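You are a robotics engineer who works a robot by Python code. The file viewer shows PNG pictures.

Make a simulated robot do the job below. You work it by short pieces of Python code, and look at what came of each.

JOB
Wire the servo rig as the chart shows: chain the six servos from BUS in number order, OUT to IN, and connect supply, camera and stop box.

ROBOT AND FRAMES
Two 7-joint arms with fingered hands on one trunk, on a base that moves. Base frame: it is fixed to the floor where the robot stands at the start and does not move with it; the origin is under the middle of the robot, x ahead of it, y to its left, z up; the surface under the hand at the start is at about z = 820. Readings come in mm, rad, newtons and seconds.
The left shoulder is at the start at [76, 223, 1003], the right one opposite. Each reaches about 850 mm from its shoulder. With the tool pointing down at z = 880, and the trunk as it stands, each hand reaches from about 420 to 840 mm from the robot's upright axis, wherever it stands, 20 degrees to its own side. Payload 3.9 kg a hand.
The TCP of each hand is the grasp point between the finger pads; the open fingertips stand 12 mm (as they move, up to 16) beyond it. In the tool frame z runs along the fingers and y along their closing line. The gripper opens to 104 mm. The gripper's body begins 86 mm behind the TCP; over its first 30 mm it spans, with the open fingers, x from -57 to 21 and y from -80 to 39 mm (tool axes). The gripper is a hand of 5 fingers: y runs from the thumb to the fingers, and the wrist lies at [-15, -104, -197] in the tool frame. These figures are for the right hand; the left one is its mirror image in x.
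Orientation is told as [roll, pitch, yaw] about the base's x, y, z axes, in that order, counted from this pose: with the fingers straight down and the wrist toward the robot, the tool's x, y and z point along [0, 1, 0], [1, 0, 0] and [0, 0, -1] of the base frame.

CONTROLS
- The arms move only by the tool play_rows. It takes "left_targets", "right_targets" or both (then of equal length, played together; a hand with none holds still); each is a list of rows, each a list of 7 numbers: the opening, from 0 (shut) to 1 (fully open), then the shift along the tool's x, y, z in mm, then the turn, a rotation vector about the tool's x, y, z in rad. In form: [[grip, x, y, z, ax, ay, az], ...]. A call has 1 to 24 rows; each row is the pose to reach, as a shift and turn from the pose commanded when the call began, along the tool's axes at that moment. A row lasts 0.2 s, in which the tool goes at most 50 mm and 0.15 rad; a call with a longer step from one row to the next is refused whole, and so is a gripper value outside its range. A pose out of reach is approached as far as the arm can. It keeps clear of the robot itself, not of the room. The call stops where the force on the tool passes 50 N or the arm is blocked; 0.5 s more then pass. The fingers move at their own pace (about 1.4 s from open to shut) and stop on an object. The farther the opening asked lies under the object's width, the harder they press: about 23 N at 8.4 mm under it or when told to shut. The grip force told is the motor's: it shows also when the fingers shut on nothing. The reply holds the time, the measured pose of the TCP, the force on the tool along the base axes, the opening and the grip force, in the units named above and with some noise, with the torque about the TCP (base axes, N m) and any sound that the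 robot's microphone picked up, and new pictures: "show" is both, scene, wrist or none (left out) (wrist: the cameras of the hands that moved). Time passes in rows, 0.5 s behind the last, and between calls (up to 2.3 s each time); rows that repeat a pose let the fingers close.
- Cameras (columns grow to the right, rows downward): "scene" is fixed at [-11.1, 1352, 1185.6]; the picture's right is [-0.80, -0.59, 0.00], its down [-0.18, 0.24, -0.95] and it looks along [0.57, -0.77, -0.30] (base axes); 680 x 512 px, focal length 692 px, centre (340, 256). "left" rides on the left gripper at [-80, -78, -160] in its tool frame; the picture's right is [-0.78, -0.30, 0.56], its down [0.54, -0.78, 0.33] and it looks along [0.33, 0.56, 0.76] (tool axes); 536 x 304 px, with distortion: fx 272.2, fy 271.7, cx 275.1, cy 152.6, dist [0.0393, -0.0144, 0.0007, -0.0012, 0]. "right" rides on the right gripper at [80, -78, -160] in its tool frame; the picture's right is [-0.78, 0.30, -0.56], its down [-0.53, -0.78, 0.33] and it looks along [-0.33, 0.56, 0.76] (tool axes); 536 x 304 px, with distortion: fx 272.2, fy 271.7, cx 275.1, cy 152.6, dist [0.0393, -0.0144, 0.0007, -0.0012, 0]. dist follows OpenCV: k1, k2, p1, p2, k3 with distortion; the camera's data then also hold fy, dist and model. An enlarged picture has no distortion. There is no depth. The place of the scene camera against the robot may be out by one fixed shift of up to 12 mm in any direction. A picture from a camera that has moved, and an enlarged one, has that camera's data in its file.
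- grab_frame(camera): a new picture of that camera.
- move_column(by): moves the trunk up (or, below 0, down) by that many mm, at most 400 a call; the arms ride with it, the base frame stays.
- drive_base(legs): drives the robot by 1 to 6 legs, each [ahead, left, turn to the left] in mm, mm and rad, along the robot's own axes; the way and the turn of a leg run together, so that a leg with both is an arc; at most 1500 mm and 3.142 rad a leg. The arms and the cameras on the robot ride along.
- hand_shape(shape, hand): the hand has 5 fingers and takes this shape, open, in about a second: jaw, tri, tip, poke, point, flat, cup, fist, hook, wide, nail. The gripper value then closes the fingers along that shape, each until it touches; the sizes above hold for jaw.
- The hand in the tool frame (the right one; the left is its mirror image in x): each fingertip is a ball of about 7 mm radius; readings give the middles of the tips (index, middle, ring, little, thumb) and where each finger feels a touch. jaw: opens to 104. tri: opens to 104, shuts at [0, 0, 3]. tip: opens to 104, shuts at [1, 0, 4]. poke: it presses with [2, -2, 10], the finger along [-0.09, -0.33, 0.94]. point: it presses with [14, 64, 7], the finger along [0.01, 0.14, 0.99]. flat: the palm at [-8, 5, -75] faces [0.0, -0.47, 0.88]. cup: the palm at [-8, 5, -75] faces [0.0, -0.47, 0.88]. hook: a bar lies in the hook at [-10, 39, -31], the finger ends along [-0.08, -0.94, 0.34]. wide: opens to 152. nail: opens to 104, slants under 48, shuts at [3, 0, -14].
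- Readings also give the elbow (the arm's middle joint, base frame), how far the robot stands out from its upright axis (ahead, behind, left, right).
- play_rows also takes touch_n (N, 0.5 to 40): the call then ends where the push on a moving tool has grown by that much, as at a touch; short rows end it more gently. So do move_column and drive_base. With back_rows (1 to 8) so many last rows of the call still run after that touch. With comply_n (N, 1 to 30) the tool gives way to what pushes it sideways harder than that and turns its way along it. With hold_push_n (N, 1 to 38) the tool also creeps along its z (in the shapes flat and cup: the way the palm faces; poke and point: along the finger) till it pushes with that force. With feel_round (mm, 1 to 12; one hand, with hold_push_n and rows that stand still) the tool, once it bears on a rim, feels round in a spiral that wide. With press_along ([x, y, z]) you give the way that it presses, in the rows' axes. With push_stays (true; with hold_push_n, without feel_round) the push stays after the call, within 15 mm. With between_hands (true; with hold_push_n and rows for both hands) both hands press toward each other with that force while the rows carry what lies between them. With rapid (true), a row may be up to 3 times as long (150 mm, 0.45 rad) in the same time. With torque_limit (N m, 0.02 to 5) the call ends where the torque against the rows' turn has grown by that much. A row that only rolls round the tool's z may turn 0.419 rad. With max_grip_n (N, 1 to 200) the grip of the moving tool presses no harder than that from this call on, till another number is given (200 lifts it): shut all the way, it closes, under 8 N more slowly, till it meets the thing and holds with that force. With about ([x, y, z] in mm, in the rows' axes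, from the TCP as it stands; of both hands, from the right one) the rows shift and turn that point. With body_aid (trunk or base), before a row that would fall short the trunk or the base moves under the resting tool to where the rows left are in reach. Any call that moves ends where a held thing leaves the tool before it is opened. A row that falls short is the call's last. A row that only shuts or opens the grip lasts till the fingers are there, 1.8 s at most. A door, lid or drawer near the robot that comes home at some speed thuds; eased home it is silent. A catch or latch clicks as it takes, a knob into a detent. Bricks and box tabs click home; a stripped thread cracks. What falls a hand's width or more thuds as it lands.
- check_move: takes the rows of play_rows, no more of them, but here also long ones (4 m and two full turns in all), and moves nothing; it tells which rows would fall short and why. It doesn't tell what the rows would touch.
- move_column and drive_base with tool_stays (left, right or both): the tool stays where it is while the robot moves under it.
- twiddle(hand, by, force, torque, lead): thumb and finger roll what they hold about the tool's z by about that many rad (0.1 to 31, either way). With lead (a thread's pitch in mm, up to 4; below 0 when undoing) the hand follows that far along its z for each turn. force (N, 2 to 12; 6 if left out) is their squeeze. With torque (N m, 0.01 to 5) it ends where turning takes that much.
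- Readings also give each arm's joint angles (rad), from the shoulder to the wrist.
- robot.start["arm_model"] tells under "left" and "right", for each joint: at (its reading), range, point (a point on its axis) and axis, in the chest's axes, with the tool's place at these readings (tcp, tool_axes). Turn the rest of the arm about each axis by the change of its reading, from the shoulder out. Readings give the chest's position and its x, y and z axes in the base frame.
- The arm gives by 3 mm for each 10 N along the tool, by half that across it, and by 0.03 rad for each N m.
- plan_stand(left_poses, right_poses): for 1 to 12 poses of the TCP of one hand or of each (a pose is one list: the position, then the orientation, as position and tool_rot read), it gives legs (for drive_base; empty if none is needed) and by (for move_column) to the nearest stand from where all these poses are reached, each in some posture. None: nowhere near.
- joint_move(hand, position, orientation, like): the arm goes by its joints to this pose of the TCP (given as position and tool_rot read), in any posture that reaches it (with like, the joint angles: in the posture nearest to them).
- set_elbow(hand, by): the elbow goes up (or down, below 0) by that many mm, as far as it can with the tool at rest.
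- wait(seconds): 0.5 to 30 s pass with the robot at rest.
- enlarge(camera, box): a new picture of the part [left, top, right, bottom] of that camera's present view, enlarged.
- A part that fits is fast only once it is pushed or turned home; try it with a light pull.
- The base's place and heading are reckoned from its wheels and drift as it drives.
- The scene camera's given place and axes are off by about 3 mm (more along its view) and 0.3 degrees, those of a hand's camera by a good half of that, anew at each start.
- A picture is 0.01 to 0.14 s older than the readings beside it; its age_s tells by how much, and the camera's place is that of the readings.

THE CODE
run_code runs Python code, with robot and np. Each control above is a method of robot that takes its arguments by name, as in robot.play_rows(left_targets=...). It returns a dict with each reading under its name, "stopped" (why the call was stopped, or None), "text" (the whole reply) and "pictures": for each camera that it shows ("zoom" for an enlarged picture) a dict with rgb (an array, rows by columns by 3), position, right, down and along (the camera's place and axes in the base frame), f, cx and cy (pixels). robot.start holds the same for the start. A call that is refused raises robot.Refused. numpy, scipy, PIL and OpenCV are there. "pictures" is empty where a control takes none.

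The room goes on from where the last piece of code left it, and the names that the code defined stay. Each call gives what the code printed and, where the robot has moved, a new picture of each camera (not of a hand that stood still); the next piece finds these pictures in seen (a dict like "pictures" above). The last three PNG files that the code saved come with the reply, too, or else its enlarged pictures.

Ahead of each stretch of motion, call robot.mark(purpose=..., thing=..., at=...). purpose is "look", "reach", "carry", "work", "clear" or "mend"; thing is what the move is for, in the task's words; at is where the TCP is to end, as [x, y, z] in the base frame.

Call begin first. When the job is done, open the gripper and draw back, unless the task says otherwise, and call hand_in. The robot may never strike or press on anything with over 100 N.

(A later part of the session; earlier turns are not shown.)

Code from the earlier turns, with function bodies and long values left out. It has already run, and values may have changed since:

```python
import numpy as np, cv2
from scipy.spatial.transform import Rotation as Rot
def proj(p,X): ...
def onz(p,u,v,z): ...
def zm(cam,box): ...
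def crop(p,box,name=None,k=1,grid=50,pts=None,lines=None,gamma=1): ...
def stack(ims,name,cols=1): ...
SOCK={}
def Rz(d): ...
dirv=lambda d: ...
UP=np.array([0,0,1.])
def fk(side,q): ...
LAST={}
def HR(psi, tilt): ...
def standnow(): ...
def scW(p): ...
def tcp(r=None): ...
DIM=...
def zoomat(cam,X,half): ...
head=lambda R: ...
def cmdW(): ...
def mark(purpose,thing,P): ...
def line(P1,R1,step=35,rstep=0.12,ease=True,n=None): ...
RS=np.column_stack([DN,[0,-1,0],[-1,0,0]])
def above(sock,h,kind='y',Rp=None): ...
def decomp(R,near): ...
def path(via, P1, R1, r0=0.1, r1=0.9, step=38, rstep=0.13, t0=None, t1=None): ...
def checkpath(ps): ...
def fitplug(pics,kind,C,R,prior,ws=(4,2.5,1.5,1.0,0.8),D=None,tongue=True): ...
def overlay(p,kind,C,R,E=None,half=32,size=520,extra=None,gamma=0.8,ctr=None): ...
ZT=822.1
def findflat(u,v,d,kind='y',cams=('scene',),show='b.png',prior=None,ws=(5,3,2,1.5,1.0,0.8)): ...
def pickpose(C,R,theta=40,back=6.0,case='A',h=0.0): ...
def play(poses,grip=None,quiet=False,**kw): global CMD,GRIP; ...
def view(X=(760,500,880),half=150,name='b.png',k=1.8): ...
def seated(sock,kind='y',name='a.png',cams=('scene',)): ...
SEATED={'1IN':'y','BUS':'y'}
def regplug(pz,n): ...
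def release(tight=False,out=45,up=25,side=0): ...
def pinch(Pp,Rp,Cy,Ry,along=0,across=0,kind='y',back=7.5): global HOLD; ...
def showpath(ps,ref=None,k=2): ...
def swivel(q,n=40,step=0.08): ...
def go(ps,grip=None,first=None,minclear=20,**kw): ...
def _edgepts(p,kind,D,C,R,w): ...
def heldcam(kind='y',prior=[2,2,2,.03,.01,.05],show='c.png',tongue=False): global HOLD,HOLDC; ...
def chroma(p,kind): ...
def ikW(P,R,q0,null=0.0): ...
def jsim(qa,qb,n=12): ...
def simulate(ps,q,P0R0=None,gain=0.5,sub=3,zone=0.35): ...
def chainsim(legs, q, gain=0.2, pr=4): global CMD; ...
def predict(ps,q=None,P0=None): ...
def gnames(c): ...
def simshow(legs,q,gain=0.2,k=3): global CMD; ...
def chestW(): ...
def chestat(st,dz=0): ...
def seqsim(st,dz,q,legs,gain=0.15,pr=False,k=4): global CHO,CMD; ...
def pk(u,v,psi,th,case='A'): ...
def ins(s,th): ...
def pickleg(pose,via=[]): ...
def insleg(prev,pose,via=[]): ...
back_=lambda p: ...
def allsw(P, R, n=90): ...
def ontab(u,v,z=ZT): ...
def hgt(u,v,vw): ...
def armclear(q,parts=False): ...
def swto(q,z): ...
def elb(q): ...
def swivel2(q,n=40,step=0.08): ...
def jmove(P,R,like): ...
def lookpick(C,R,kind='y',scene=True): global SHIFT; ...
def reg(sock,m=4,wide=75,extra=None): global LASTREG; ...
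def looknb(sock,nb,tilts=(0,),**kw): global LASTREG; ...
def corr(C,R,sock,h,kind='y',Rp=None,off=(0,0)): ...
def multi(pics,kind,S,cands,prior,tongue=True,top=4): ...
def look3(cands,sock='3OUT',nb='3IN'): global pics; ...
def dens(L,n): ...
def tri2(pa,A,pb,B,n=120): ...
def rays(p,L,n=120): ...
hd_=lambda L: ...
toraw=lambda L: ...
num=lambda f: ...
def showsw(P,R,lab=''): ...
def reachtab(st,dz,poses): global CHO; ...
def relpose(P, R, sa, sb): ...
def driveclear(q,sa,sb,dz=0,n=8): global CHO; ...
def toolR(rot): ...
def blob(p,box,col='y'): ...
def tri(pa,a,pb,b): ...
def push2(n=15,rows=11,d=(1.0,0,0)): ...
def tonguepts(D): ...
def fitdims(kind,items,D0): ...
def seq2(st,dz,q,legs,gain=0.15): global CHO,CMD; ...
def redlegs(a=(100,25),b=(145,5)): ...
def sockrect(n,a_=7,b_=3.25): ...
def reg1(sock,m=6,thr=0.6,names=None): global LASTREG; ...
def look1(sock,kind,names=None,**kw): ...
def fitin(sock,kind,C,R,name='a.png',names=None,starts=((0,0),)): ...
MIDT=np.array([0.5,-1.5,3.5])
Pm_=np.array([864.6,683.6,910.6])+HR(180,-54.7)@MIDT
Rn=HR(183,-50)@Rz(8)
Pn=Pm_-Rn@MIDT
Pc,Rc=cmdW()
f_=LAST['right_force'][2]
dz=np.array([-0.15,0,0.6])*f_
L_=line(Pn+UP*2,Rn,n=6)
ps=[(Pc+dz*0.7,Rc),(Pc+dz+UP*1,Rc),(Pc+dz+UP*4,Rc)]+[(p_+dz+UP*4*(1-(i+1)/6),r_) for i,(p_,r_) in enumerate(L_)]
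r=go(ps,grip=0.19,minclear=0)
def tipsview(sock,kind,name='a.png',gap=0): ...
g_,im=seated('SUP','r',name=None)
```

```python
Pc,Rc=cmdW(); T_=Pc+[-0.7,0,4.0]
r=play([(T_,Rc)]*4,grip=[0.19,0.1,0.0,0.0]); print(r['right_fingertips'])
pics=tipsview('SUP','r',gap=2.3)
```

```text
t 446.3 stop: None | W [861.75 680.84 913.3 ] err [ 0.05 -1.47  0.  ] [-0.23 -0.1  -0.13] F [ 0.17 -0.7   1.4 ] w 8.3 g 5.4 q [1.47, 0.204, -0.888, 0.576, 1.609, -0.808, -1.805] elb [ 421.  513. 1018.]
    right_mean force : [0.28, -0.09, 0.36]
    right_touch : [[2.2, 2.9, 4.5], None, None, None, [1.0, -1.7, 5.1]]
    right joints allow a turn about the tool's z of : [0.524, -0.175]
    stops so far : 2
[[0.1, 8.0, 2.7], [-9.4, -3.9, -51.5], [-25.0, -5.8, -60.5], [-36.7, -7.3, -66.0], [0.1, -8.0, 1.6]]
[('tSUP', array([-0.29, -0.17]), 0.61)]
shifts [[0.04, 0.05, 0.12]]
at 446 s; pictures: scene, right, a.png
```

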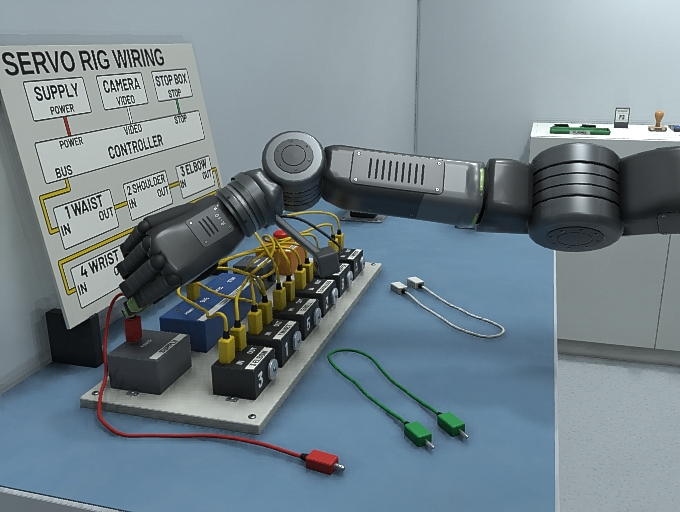

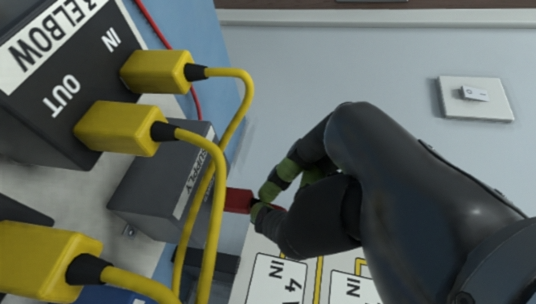

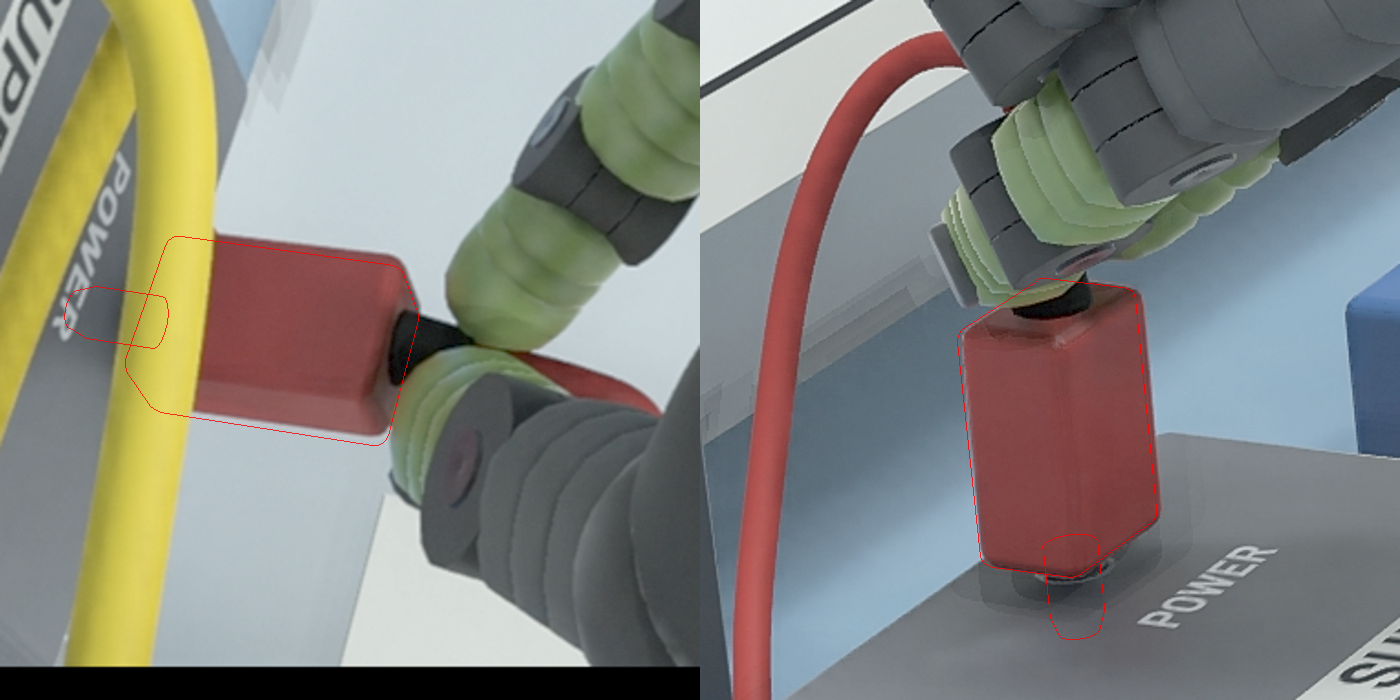

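```python
mark('work','red plug into SUPPLY POWER',SOCK['SUP']+[0,0,33])
r=push2(20,12,(0.3,0.3,0)); print(r['right_fingertips'])
g_,im=seated('SUP','r',name=None); pics=tipsview('SUP','r',gap=0)
```

```text
t 448.9 stop: None | W [861.64 683.12 905.1 ] err [-0.42  1.98 -8.2 ] [ 0.6  -0.88  0.02] F [-4.19 -1.55 20.3 ] w 8.0 g 5.0 q [1.445, 0.192, -0.864, 0.557, 1.62, -0.785, -1.855] elb [ 420.  520. 1011.]
    right_mean force : [-2.7, -2.62, 17.83]
    right_touch : [[3.7, 6.0, 4.6], None, None, None, [-1.6, -5.1, 5.0]]
    right joints allow a turn about the tool's z of : [0.524, -0.175]
    heard : snap
    stops so far : 2
[[0.1, 8.0, 2.7], [-9.4, -4.0, -51.2], [-24.8, -5.8, -59.6], [-35.7, -7.4, -65.3], [-2.9, -7.0, 1.2]]
SUP gap -0.27 [74, 0] (0.16, 0.65)
[('tSUP', array([1.14, 1.36]), 0.71)]
shifts [[0.14, -0.81, -0.51]]
at 449 s; pictures: scene, right, left, a.png
```

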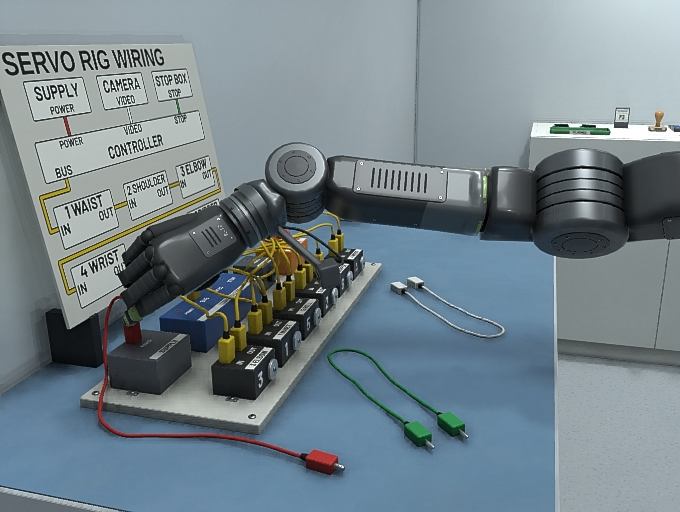

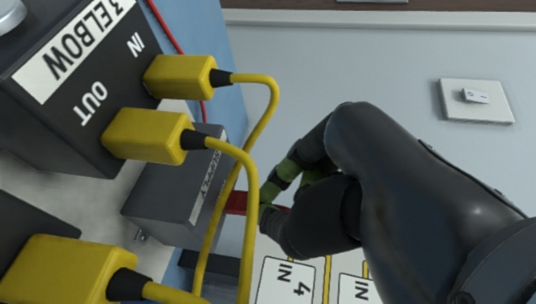

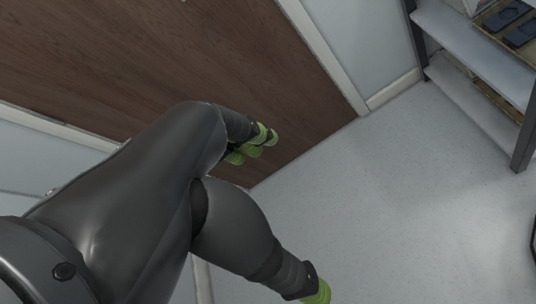

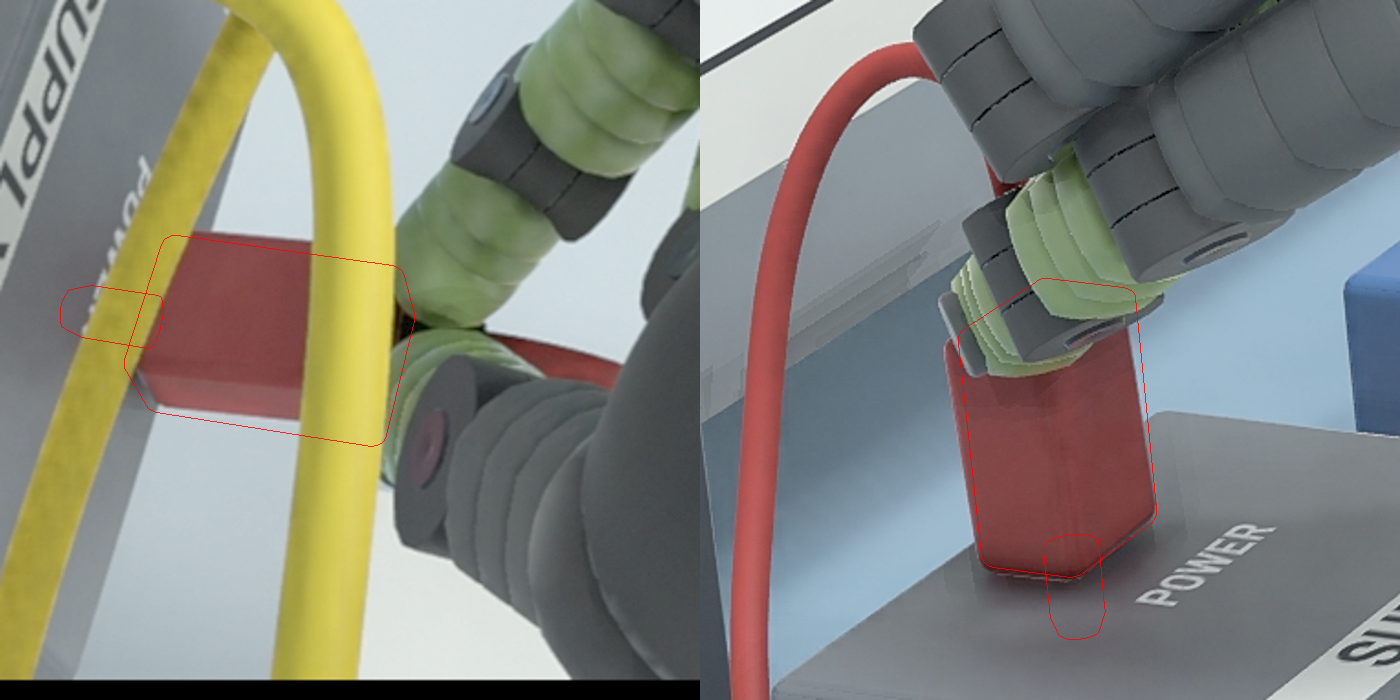

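```python
SEATED['SUP']='r'
rl=release(False,out=75,up=85,side=25)
mark('clear','red plug in SUPPLY POWER',rl[-1][0])
r=go(rl[:3]+line2(rl[3:]) if False else rl,grip=[0.1,0.17,0.2,0.22,0.23,0.23])
ims=[seated(s_,SEATED[s_],name=None)[1] for s_ in ('SUP','3IN','3OUT')]; stack(ims,'a.png',cols=3)
S_=scW(robot.grab_frame(camera='scene')['pictures']['scene']); X=onz(S_,*blob(S_,[290,440,360,485],'r'),ZT+6); print(X)
Cy,Ry=findflat(X[0],X[1],175,'r',cams=('scene',))
```

```text
rows 6 arm clearance 61 joint margin 0.57 lowest elbow 1004 end q [ 1.48  0.44 -1.    1.22  1.37 -0.84 -1.19] [ 396.  438. 1024.]
t 451.2 stop: None | W [786.71 707.97 984.9 ] err [  3.11  -0.15 -15.35] [-0.77  0.89 -0.14] F [-0.29 -0.21  0.3 ] w 22.6 g 0.1 q [1.456, 0.433, -0.976, 1.216, 1.347, -0.855, -1.197] elb [ 398.  441. 1014.]
    right joints allow a turn about the tool's z of : [2.269, -2.094]
    stops so far : 2
SUP gap 0.03 [95, 0] (0.06, 1.0)
3IN gap -0.05 [65, 0] (0.07, 0.89)
3OUT gap -0.02 [64, 0] (0.05, 0.98)
[623.39 763.6  828.1 ]
plug [622.19 769.16 827.75] 175.1 [83, 0] (0.25, 0.57)
at 451 s; pictures: scene, right, left, a.png, b.png
```

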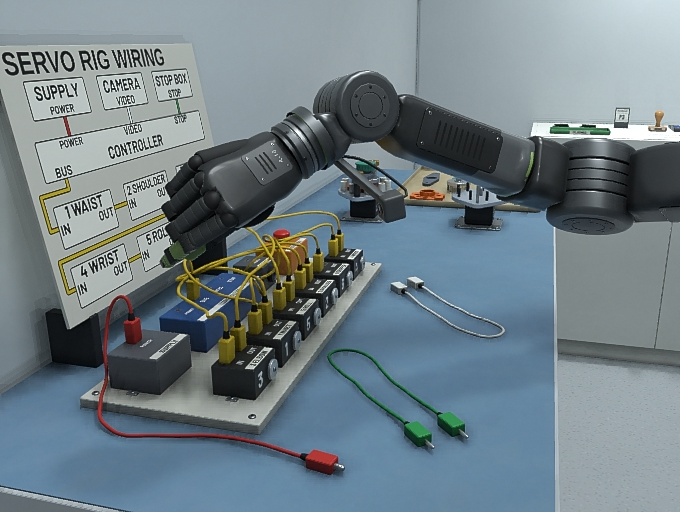

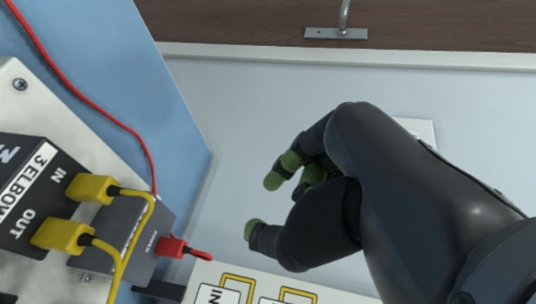

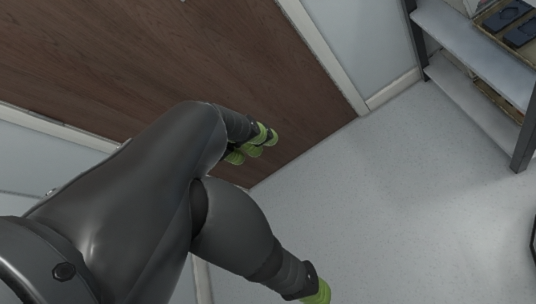

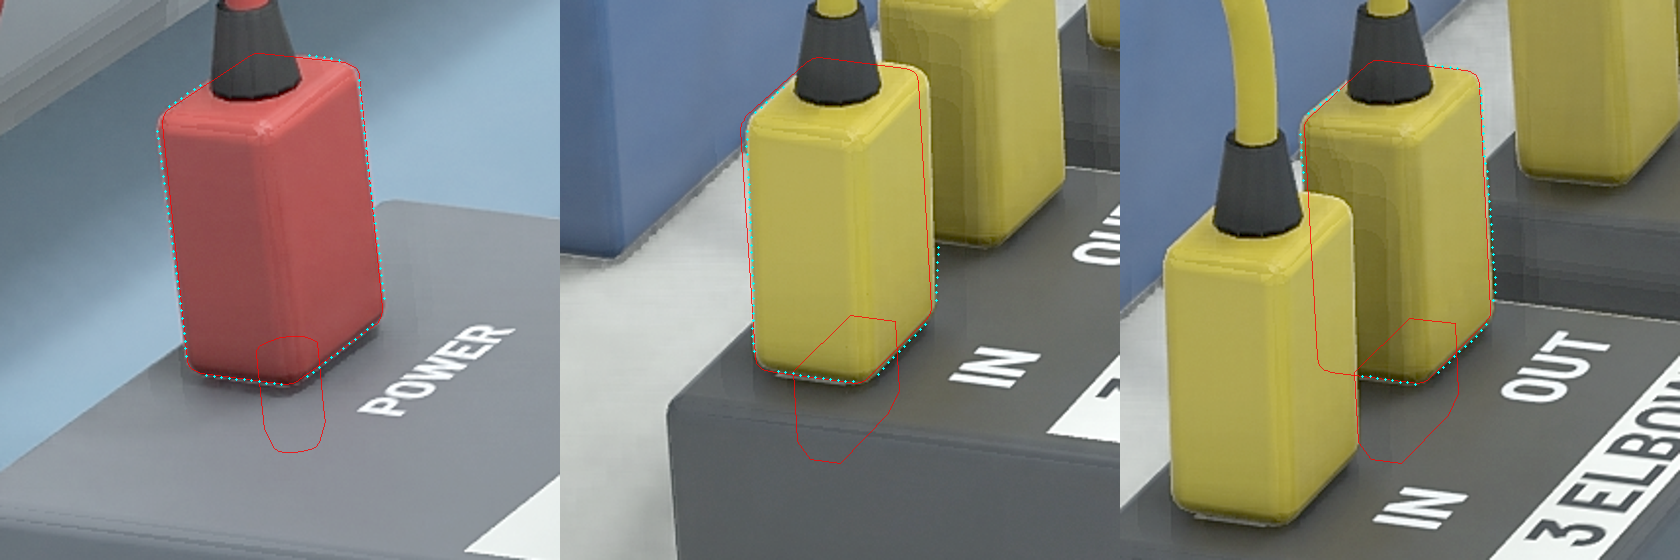

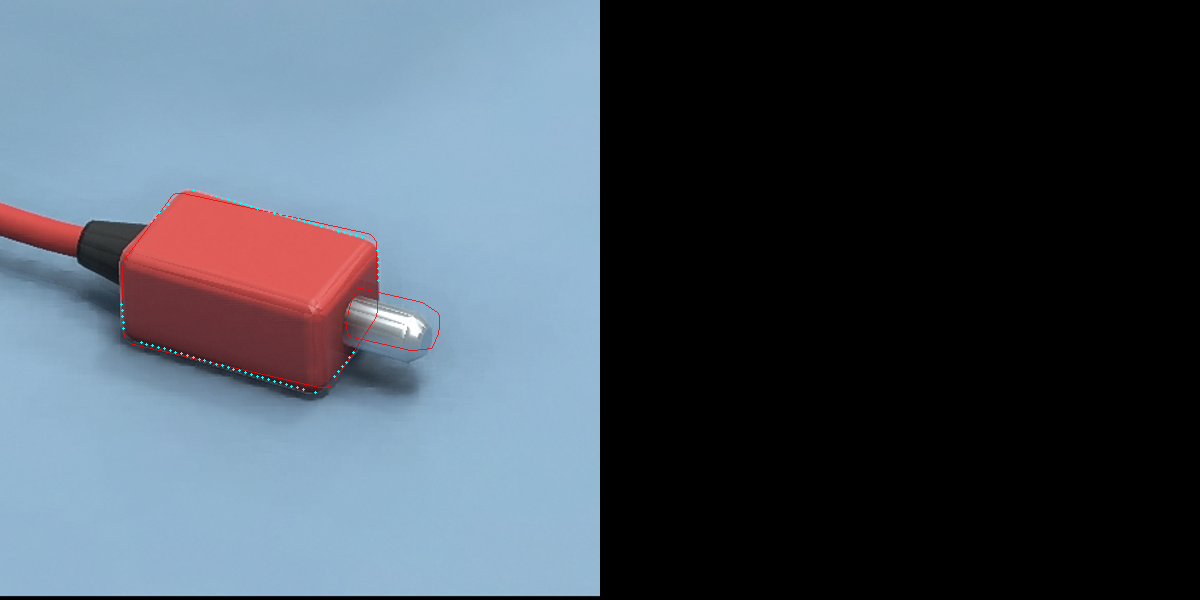

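```python
Cy,Ry=findflat(622,769,165,'r',cams=('scene',))
c_now,Cm_now=chestW(); s_now=standnow(); q_now=np.array(LAST['right_joint angles'])
for th,dpsi in ((40,0),(35,0),(40,-10),(35,-10),(30,0)):
    Pp,Rp=pickpose(Cy,Rz(dpsi)@Ry,th,6.5,'A')
    ps=path([(720,745,985),(650,765,920)],Pp,Rp,r0=0.2,r1=0.8,t0=0.1,t1=0.85); o,cl,mg=predict(ps); q=o[-1][0]
    print(th,dpsi,round(cl),round(mg,2),(fk('right',q)[2]@Cm_now.T+c_now)[[3,5,6]].round().tolist())
pz=scW(zm('scene',[150,90,400,278])); P_,Rt=tcp(); P_=P_+[-3,-3,0]
pts_=[P_+Rt@np.array(x,float) for x in [(0,0,0),(-58,20,0),(-58,20,-50),(-58,20,-100),(-30,20,0),(-30,20,-25),(0,20,-25),(0,20,-50),(0,20,-100),(0,-70,-165),(-15,-104,-197)]]
crop(pz,[0,0,680,512],'a.png',k=1.8,grid=0,pts=proj(pz,np.array(pts_)),gamma=0.6,lines=[proj(pz,np.array([P_+Rt@(np.array([0.5,20,5.1])+8.7*np.array([-np.sin(a_),0,np.cos(a_)])+s_*np.array([np.cos(a_),0,np.sin(a_)])) for s_ in (10,-120)])) for a_ in np.radians([40,50])])
```

```text
plug [622.22 769.19 827.76] 168.3 [84, 12] (0.07, 0.95)
40 0 -7 0.0 [[426.0, 603.0, 1030.0], [724.0, 632.0, 981.0], [703.0, 669.0, 947.0]]
35 0 20 0.0 [[424.0, 631.0, 1052.0], [723.0, 666.0, 1011.0], [703.0, 703.0, 974.0]]
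40 -10 -11 0.32 [[423.0, 563.0, 1005.0], [721.0, 615.0, 977.0], [707.0, 656.0, 943.0]]
35 -10 1 0.43 [[418.0, 533.0, 990.0], [708.0, 620.0, 989.0], [697.0, 660.0, 953.0]]
30 0 7 0.35 [[425.0, 566.0, 1013.0], [719.0, 640.0, 999.0], [704.0, 677.0, 961.0]]
at 451 s; pictures: b.png, a.png
```

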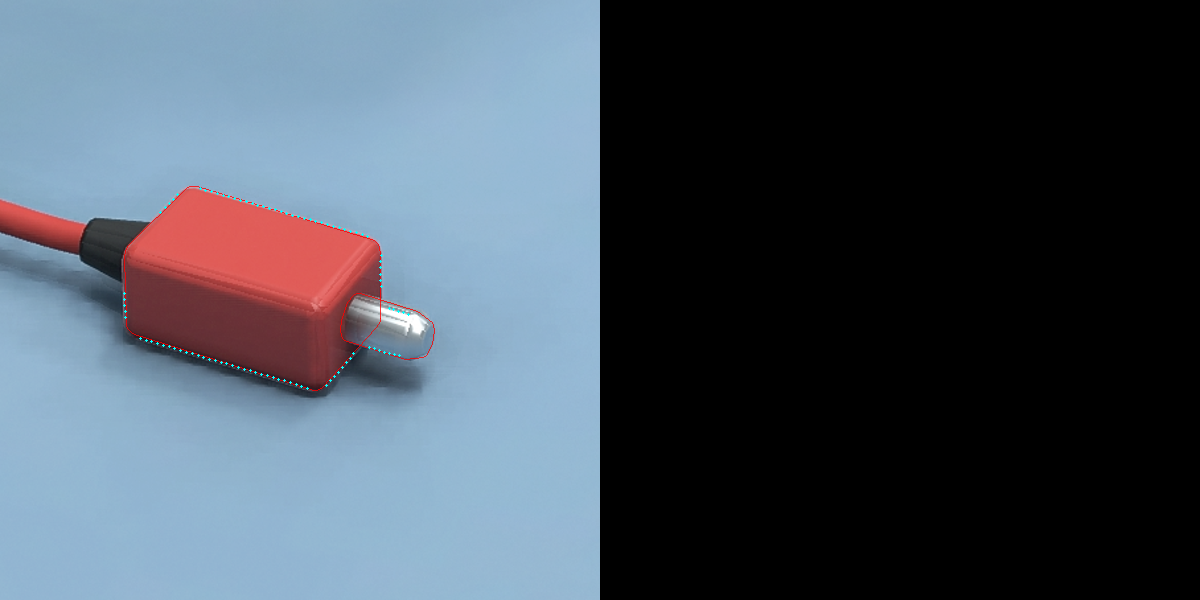

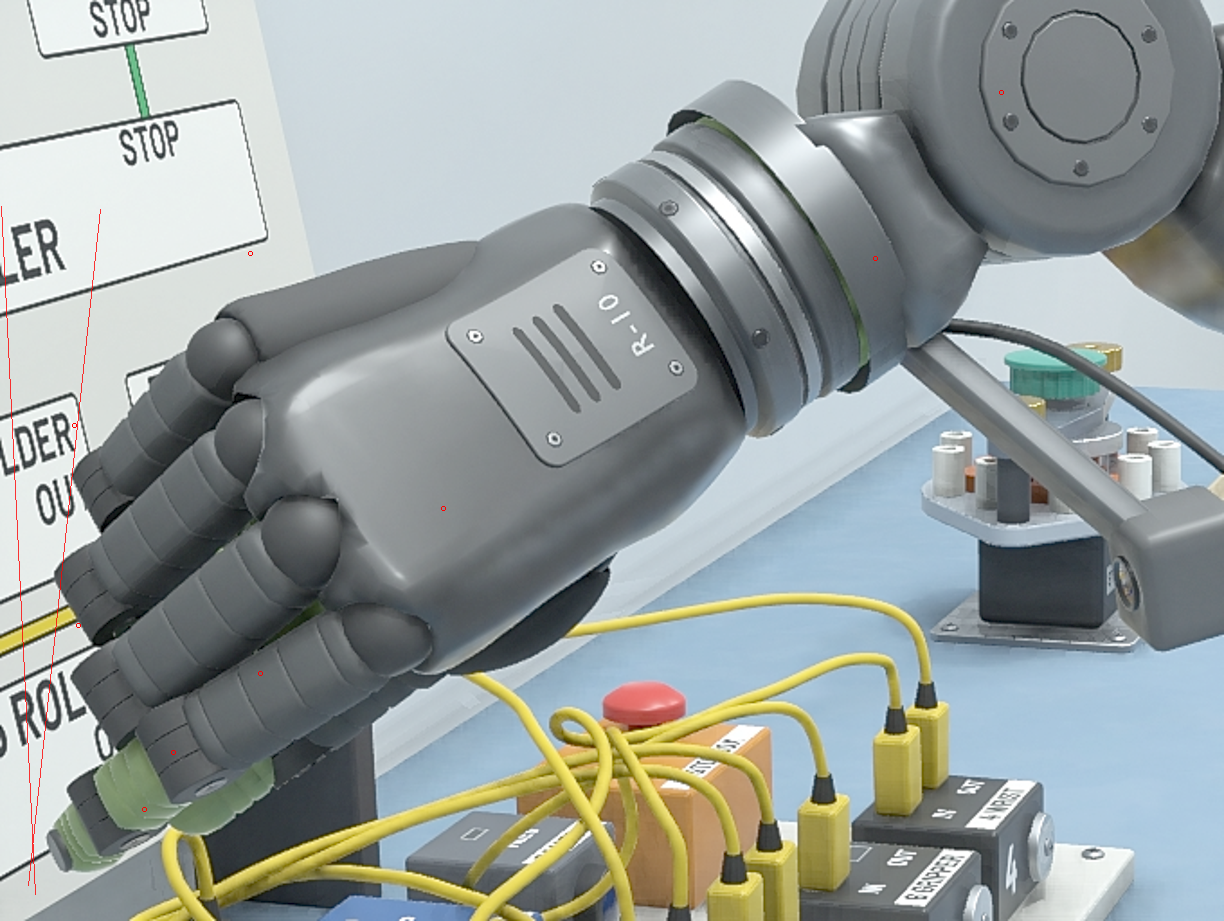

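```python
Pp,Rp=pickpose(Cy,Ry,22,6.5,'A')
ps=path([(725,740,980),(655,765,915)],Pp+UP*17,Rp,r0=0.1,r1=0.8,t0=0.15,t1=0.9)
o,cl,mg=predict(ps+[(Pp,Rp)]); print(cl,mg,o[-1])
mark('reach','red power cable, free plug',Pp)
r=go(ps,grip=0.23)
Cy,Ry=lookpick(Cy,Ry,kind='r',scene=True)
```

```text
23.789489779661338 0.45233706592674916 (array([ 1.4 ,  0.17, -1.02,  0.76,  1.72, -1.51, -0.76]), array([417.5 , 524.52, 992.7 ]))
rows 13 arm clearance 40 joint margin 0.45 lowest elbow 1000 end q [ 1.42  0.17 -1.01  0.78  1.73 -1.53 -0.73] [ 419.  523. 1000.]
t 454.3 stop: None | W [629.58 768.02 850.9 ] err [-1.23  1.11 -0.94] [ 0.24  0.01 -0.09] F [ 0.   -0.85  0.1 ] w 22.6 g 0.1 q [1.422, 0.187, -1.038, 0.794, 1.756, -1.51, -0.726] elb [ 419.  520. 1004.]
    right joints allow a turn about the tool's z of : [2.618, -0.175]
    stops so far : 2
scene sees plug at [622.18 769.23 827.76] 169.7 [72, 0] (0.02, 1.0)
hand camera sees plug at [622.09 772.42 827.76] 170.0 [93, 0] (0.04, 1.0)
pinch point in plug axes by hand camera [-5.79  6.84 19.9 ] heading error -1.7
at 454 s; pictures: scene, right, a.png
```

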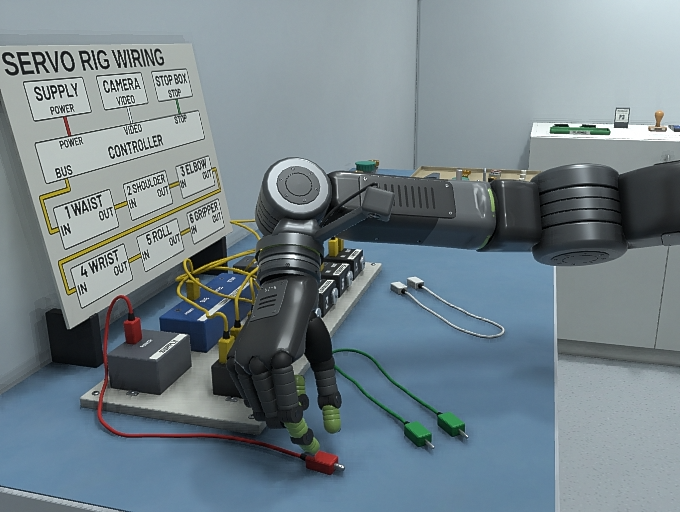

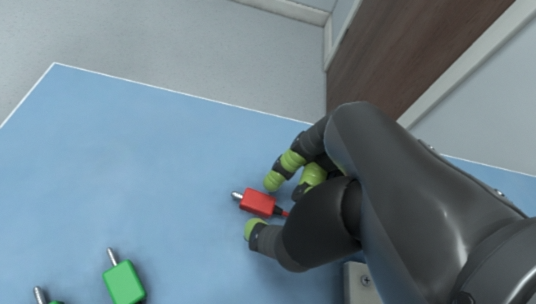

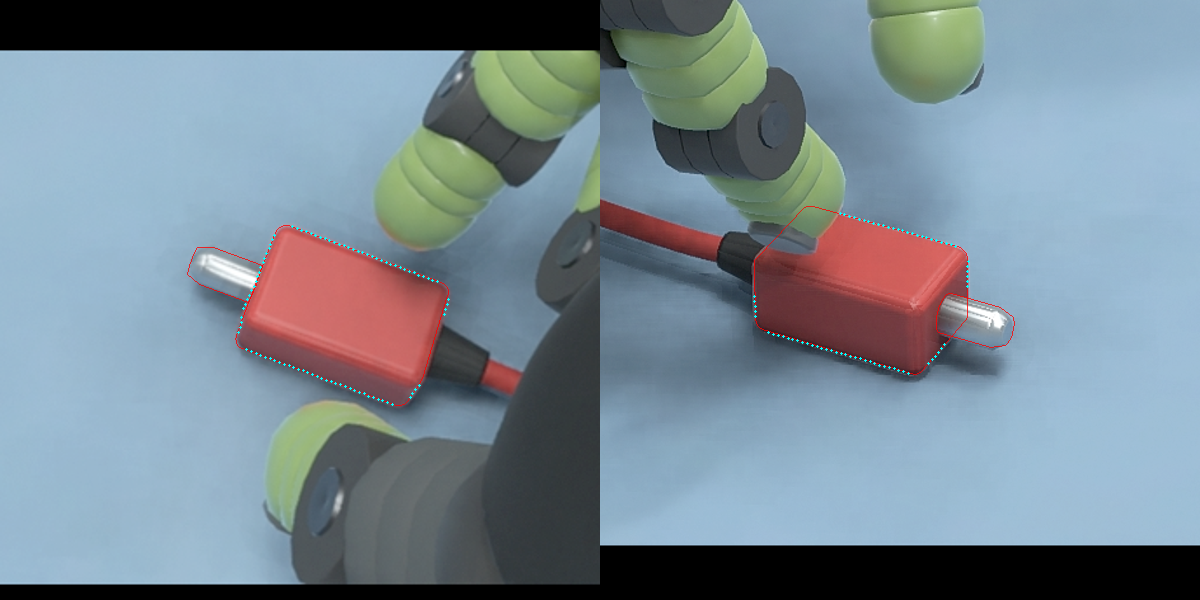

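```python
Pc,Rc=cmdW(); Rp=Rz(1.7)@Rp
T_=np.array([Pc[0],Pc[1],Pp[2]])+Ry[:,0]*(-1.0)+Ry[:,1]*(-7.2)
r=play([(T_+UP*h_,Rp) for h_ in (11,7,4,2.2,1,0,-1,-2,-3,-4)],touch_n=2.0); print(tcp()[0][2]-Pp[2])
Pc,Rc=cmdW(); r=play([(Pc,Rc)]*3,grip=0.0,max_grip_n=8); print(r['right_fingertips'][0],r['right_fingertips'][4])
PIV_=np.array([0.5,-1.0,3.3]); m0=Pc+Rc@PIV_; ps=[]
for i in range(12):
    t=(i+1)/12; s_=0.5-0.5*np.cos(np.pi*t); k_=np.clip((t-0.2)/0.8,0,1); k_=k_*k_*(3-2*k_)
    R_=HR(170-10*s_,22+21*k_); ps.append((m0+np.array([-55,18,0])*s_+UP*0.2-R_@PIV_,R_))
o,cl,mg=predict(ps); print(cl,mg,o[-1],checkpath(ps))
```

```text
t 457.1 stop: stopped in row 10 (right hand): the force on the tool changed by as much as was asked; the commanded pose now lies on the row's line, as far along as the tool got | W [631.95 772.15 834.2 ] err [ 0.14 -2.78  3.37] [-0.42 -0.1  -0.01] F [-0.22 -0.02  0.1 ] w 22.6 g 0.1 q [1.421, 0.134, -1.045, 0.7, 1.74, -1.517, -0.801] elb [420. 535. 998.]
    right joints allow a turn about the tool's z of : [2.618, -0.175]
    stops so far : 2
    stopped in row 10 (right hand) : the force on the tool changed by as much as was asked; the commanded pose now lies on the row's line, as far along as the tool got
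-0.6413343615830627
t 458.6 stop: None | W [631.92 772.06 834.2 ] err [-0.03 -0.09  0.  ] [ 0.05 -0.07 -0.06] F [-0.43  0.27 -0.7 ] w 11.0 g 3.3 q [1.421, 0.134, -1.045, 0.7, 1.74, -1.517, -0.803] elb [420. 535. 998.]
    right_mean force : [0.17, 0.01, 0.64]
    right_touch : [[0.7, 7.5, 3.8], None, None, None, [-0.4, -9.2, 3.7]]
    right joints allow a turn about the tool's z of : [2.618, -0.175]
    stops so far : 2
[1.1, 13.5, 4.0] [0.1, -14.2, 3.3]
9.354808381972674 0.4791717379262854 (array([ 1.28,  0.2 , -0.98,  0.85,  1.88, -1.53, -0.45]), array([403.94, 513.5 , 958.46])) every row is in reach
at 459 s; pictures: scene, right
```

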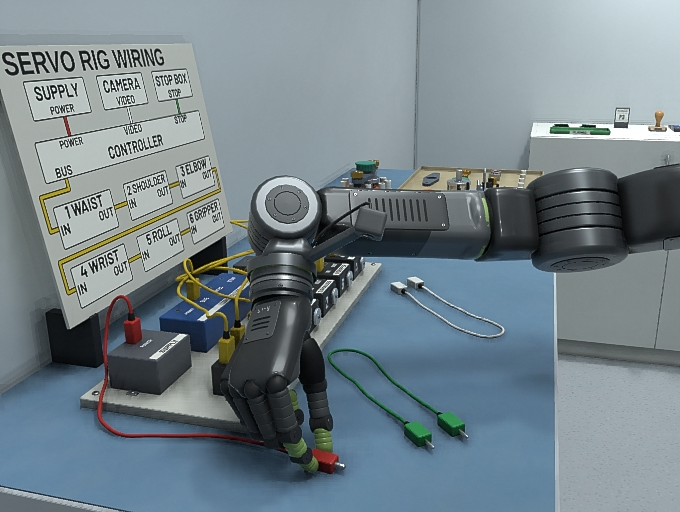

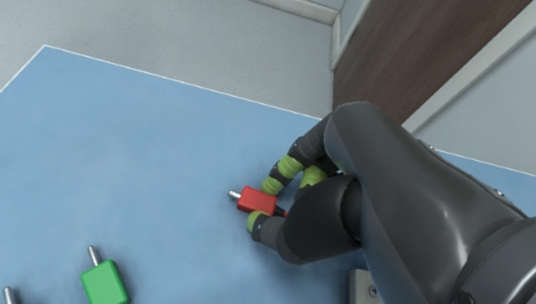

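```python
mark('carry','red power cable, free plug',ps[-1][0])
r=play(ps); print(r['right_fingertips'][0],r['right_fingertips'][4])
P_,Rt=tcp(); C0=P_+Rt@PIV_+dirv(160)*6.5+[0,-3,0]
pics=[zoomat('right',C0,32),zoomat('scene',C0,35)]; best=[]
for pitch in (0,-8,-16):
  for dv in (-4,0,4):
    R0_=Rz(160)@Rot.from_rotvec([0,np.radians(pitch),0]).as_matrix(); c_,r_,inf=fitplug(pics[1:],'r',np.r_[C0[0],C0[1]+dv,ZT+5.65-pitch*0.2],R0_,[4,4,1,.03,.15,.08],ws=(4,3,2,1.2,.8)); best.append((sum(inf['n'])*inf['med'][1] if inf['med'] else 0,c_,r_,inf))
best.sort(key=lambda o:-o[0]); _,C1,R1,inf=best[0]; print(C1,head(R1),'nose up',np.degrees(np.arcsin(R1[2,0])),inf['n'],inf['med'])
pics[0]['E']=[]; pics[1]['E']=[]
stack([overlay(p,'r',C1,R1,half=36,size=640,gamma=.7) for p in pics],'a.png',cols=2)
```

```text
t 461.4 stop: None | W [578.37 791.58 833.5 ] err [ 0.46  2.1  -0.1 ] [0.34 0.09 0.12] F [-1.4  -0.34 -1.6 ] w 14.6 g 3.3 q [1.278, 0.197, -0.962, 0.845, 1.869, -1.539, -0.461] elb [402. 516. 957.]
    right_touch : [[0.4, 8.2, 4.5], None, None, None, [0.6, -7.4, 3.3]]
    right joints allow a turn about the tool's z of : [2.443, -0.349]
    stops so far : 2
[1.1, 13.5, 4.0] [0.5, -14.5, 2.8]
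[567.28 787.2  831.64] 160.1612545212281 nose up 16.25116156566935 [69, 6] (0.05, 0.97)
at 461 s; pictures: scene, right, a.png
```

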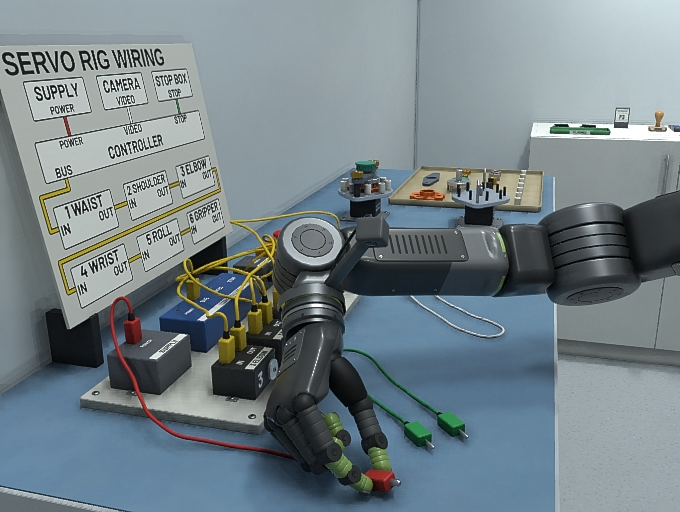

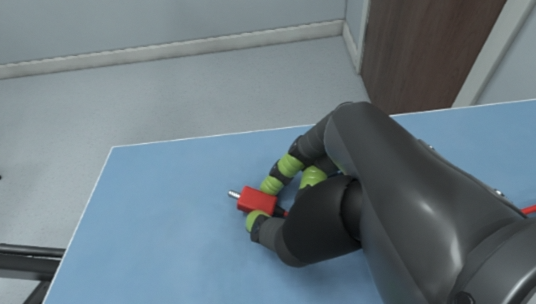

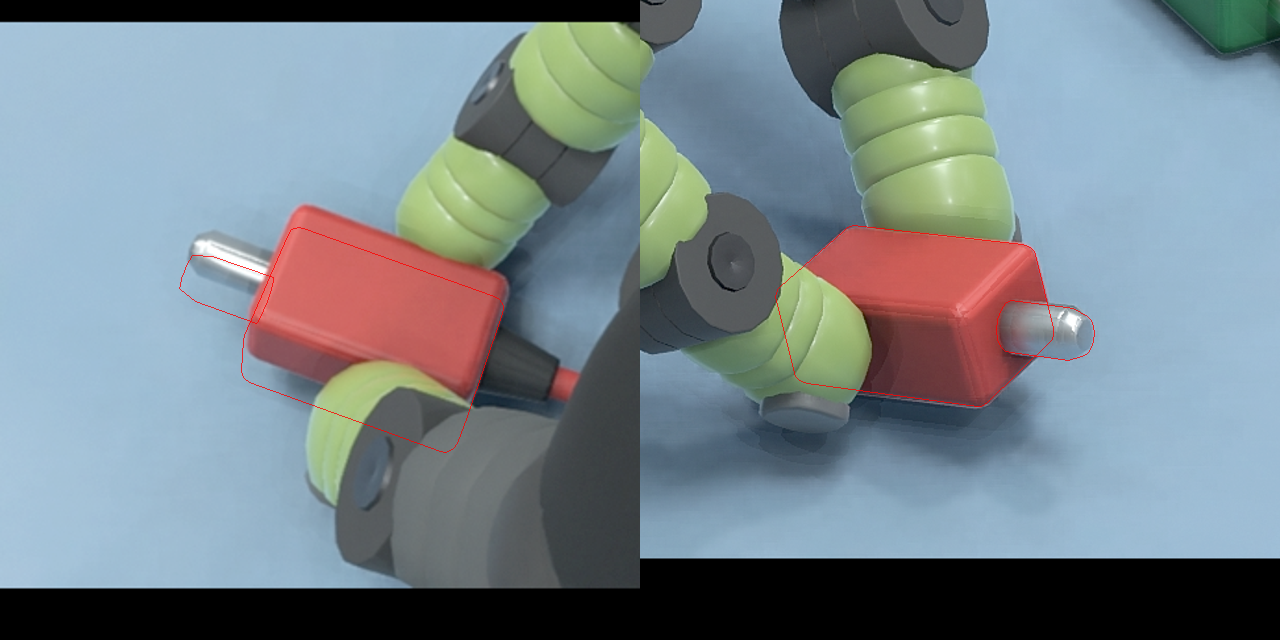

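```python
def pitchfit(C1,R1,kind='r',name='a.png'):
    pics=[zoomat('right',C1,32),zoomat('scene',C1,35)]; best=[]; hd=head(R1)
    for pitch in (0,-5,-10,-16):
      for dv in (-2,2):
        R0_=Rz(hd)@Rot.from_rotvec([0,np.radians(pitch),0]).as_matrix(); c_,r_,inf=fitplug(pics[1:],kind,np.r_[C1[0],C1[1]+dv,ZT+5.65-pitch*0.2],R0_,[4,4,.7,.03,.15,.08],ws=(4,3,2,1.2,.8)); best.append((sum(inf['n'])*inf['med'][1] if inf['med'] else 0,c_,r_,inf))
    best.sort(key=lambda o:-o[0]); _,C1,R1,inf=best[0]; print(C1,head(R1),'nose up',np.degrees(np.arcsin(R1[2,0])),inf['n'],inf['med'])
    pics[0]['E']=[]; pics[1]['E']=[]
    stack([overlay(p,kind,C1,R1,half=36,size=640,gamma=.7) for p in pics],name,cols=2); return C1,R1
Pc,Rc=cmdW(); r=play([(Pc-UP*h_,Rc) for h_ in (1,2,3,4,5)],touch_n=3.0); print(r['right_fingertips'][0],r['right_fingertips'][4])
C1,R1=pitchfit(C1,R1)
```

```text
t 462.9 stop: stopped in row 5 (right hand): the force on the tool changed by as much as was asked; the commanded pose now lies on the row's line, as far along as the tool got | W [577.82 790.4  832.1 ] err [-0.54 -1.19  3.6 ] [ 0.11 -0.04  0.11] F [0.81 0.45 0.8 ] w 13.4 g 7.0 q [1.274, 0.199, -0.96, 0.848, 1.868, -1.538, -0.463] elb [404. 513. 953.]
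    right_touch : [[1.2, 8.3, 3.9], None, None, None, [0.2, -8.4, 3.2]]
    right joints allow a turn about the tool's z of : [2.443, -0.349]
    stops so far : 2
    stopped in row 5 (right hand) : the force on the tool changed by as much as was asked; the commanded pose now lies on the row's line, as far along as the tool got
[1.0, 12.4, 3.4] [0.5, -14.5, 2.8]
[566.63 786.75 829.86] 160.90418545178784 nose up 9.36907829255888 [67, 9] (0.04, 0.95)
at 463 s; pictures: scene, a.png
```

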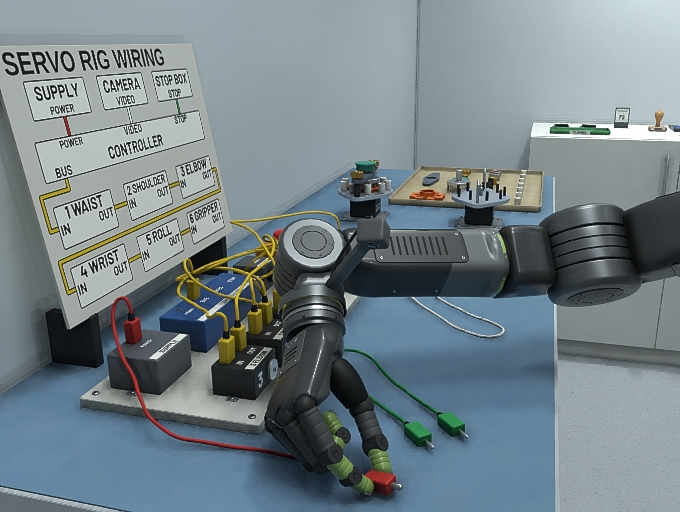

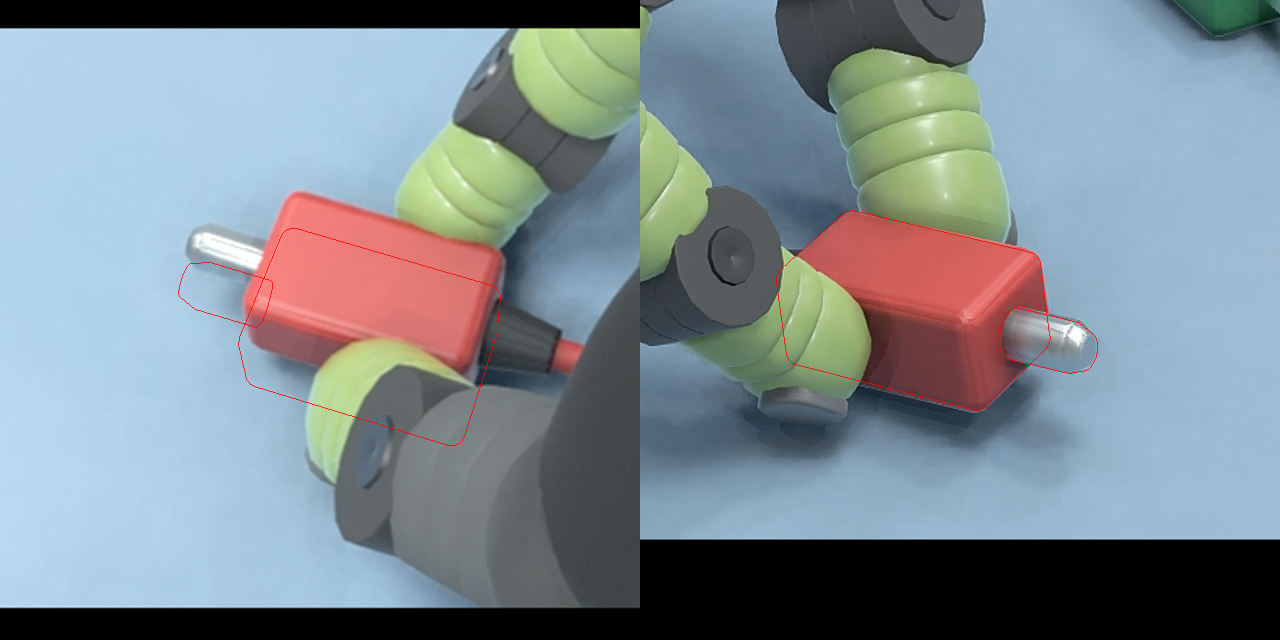

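```python
Pc,Rc=cmdW(); r=play([(Pc+UP*0.3,Rc)]*5,grip=[0.175,0.175,0.0,0.0,0.0],max_grip_n=200); print(r['right_fingertips'][0],r['right_fingertips'][4])
C1,R1=pitchfit(C1,R1)
P_,Rt=tcp(); Rn=Rt.T@R1; HOLD=(PIV_+Rn[:,0]*6.5-Rn[:,2]*2.0,Rn); heldcam('r',prior=[2,2,2,.01,.01,.01],tongue=True)
```

```text
t 464.9 stop: None | W [578.73 791.98 831.8 ] err [ 0.9   1.59 -0.6 ] [-0.11  0.04  0.  ] F [-0.44 -0.05  1.4 ] w 10.5 g 10.3 q [1.276, 0.195, -0.96, 0.843, 1.868, -1.539, -0.464] elb [403. 515. 955.]
    right_mean force : [0.04, 0.02, 1.01]
    right_touch : [[2.0, 7.4, 4.0], None, None, None, [0.1, -10.1, 3.6]]
    right joints allow a turn about the tool's z of : [2.443, -0.349]
    stops so far : 2
[2.1, 10.7, 3.8] [0.5, -14.5, 2.8]
[568.1  786.53 828.57] 164.72729524079446 nose up -0.44503585249496097 [68, 12] (0.04, 0.84)
held (hand cam) [ 3.04 -3.07  9.26] [-175.89  -43.47   -6.45] [51, 13] (0.11, 0.8)
at 465 s; pictures: scene, a.png, c.png
```

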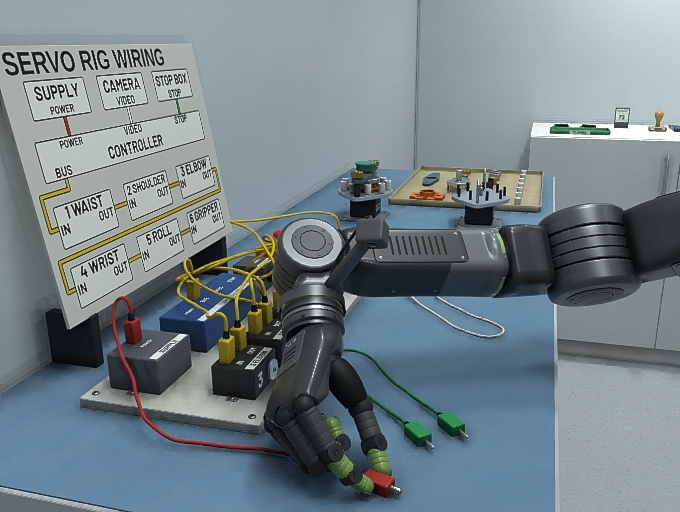

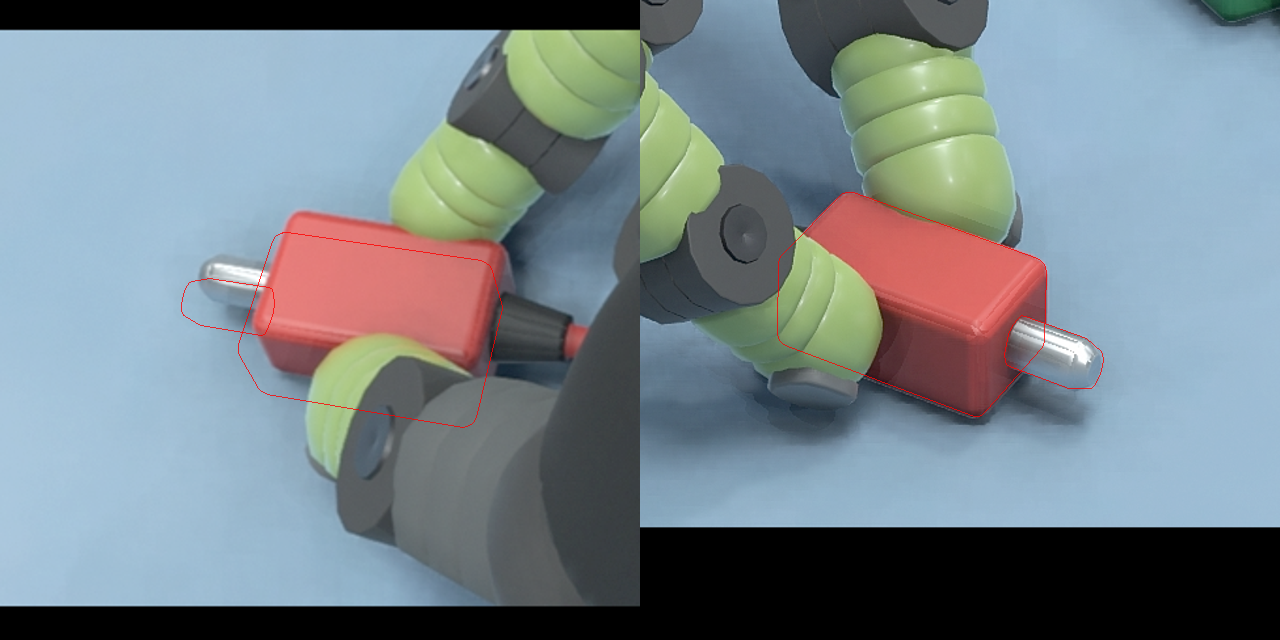

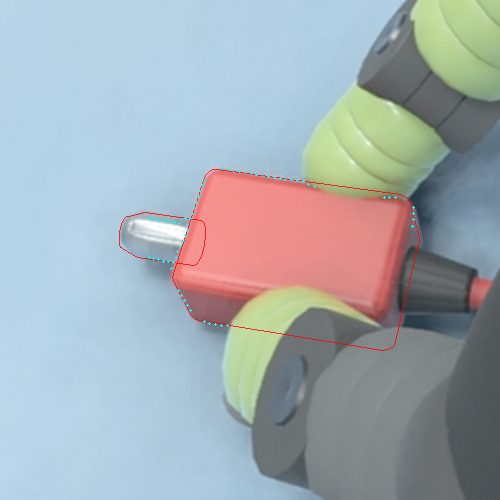

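```python
P1,R1=above('PWR',14,'r'); print(P1,decomp(R1,80)); Pc,Rc=cmdW()
Pv,Rv=np.array([790,640,1020.]),HR(178,-42)
ps=path([Pc+[3,-2,55],(660,745,985)],Pv,Rv,r0=0.1,r1=0.9,t0=0.06,t1=0.85,step=28)
mark('carry','red plug to controller POWER',SOCK['PWR']+[-4,0,20])
r=go(ps,minclear=5)
pw=view((835,600,920),115,'a.png')
```

```text
[857.15 586.45 918.  ] (np.float64(179.65779509700593), np.float64(-46.44612036197373), array([-0.06,  0.  ,  0.06]))
rows 16 arm clearance 22 joint margin 0.45 lowest elbow 966 end q [ 1.59  0.44 -0.92  1.02  1.47 -1.13 -1.36] [ 405.  438. 1059.]
t 468.5 stop: None | W [ 789.65  639.63 1021.4 ] err [-0.35 -0.37  1.4 ] [ 0.06 -0.06  0.06] F [ 0.01  0.32 -0.2 ] w 9.3 g 10.1 q [1.578, 0.435, -0.894, 1.019, 1.45, -1.141, -1.361] elb [ 406.  440. 1056.]
    right_touch : [[1.5, 7.0, 4.2], None, None, None, [1.2, -9.9, 1.9]]
    right joints allow a turn about the tool's z of : [3.84, -0.698]
    stops so far : 2
at 468 s; pictures: scene, right, a.png
```

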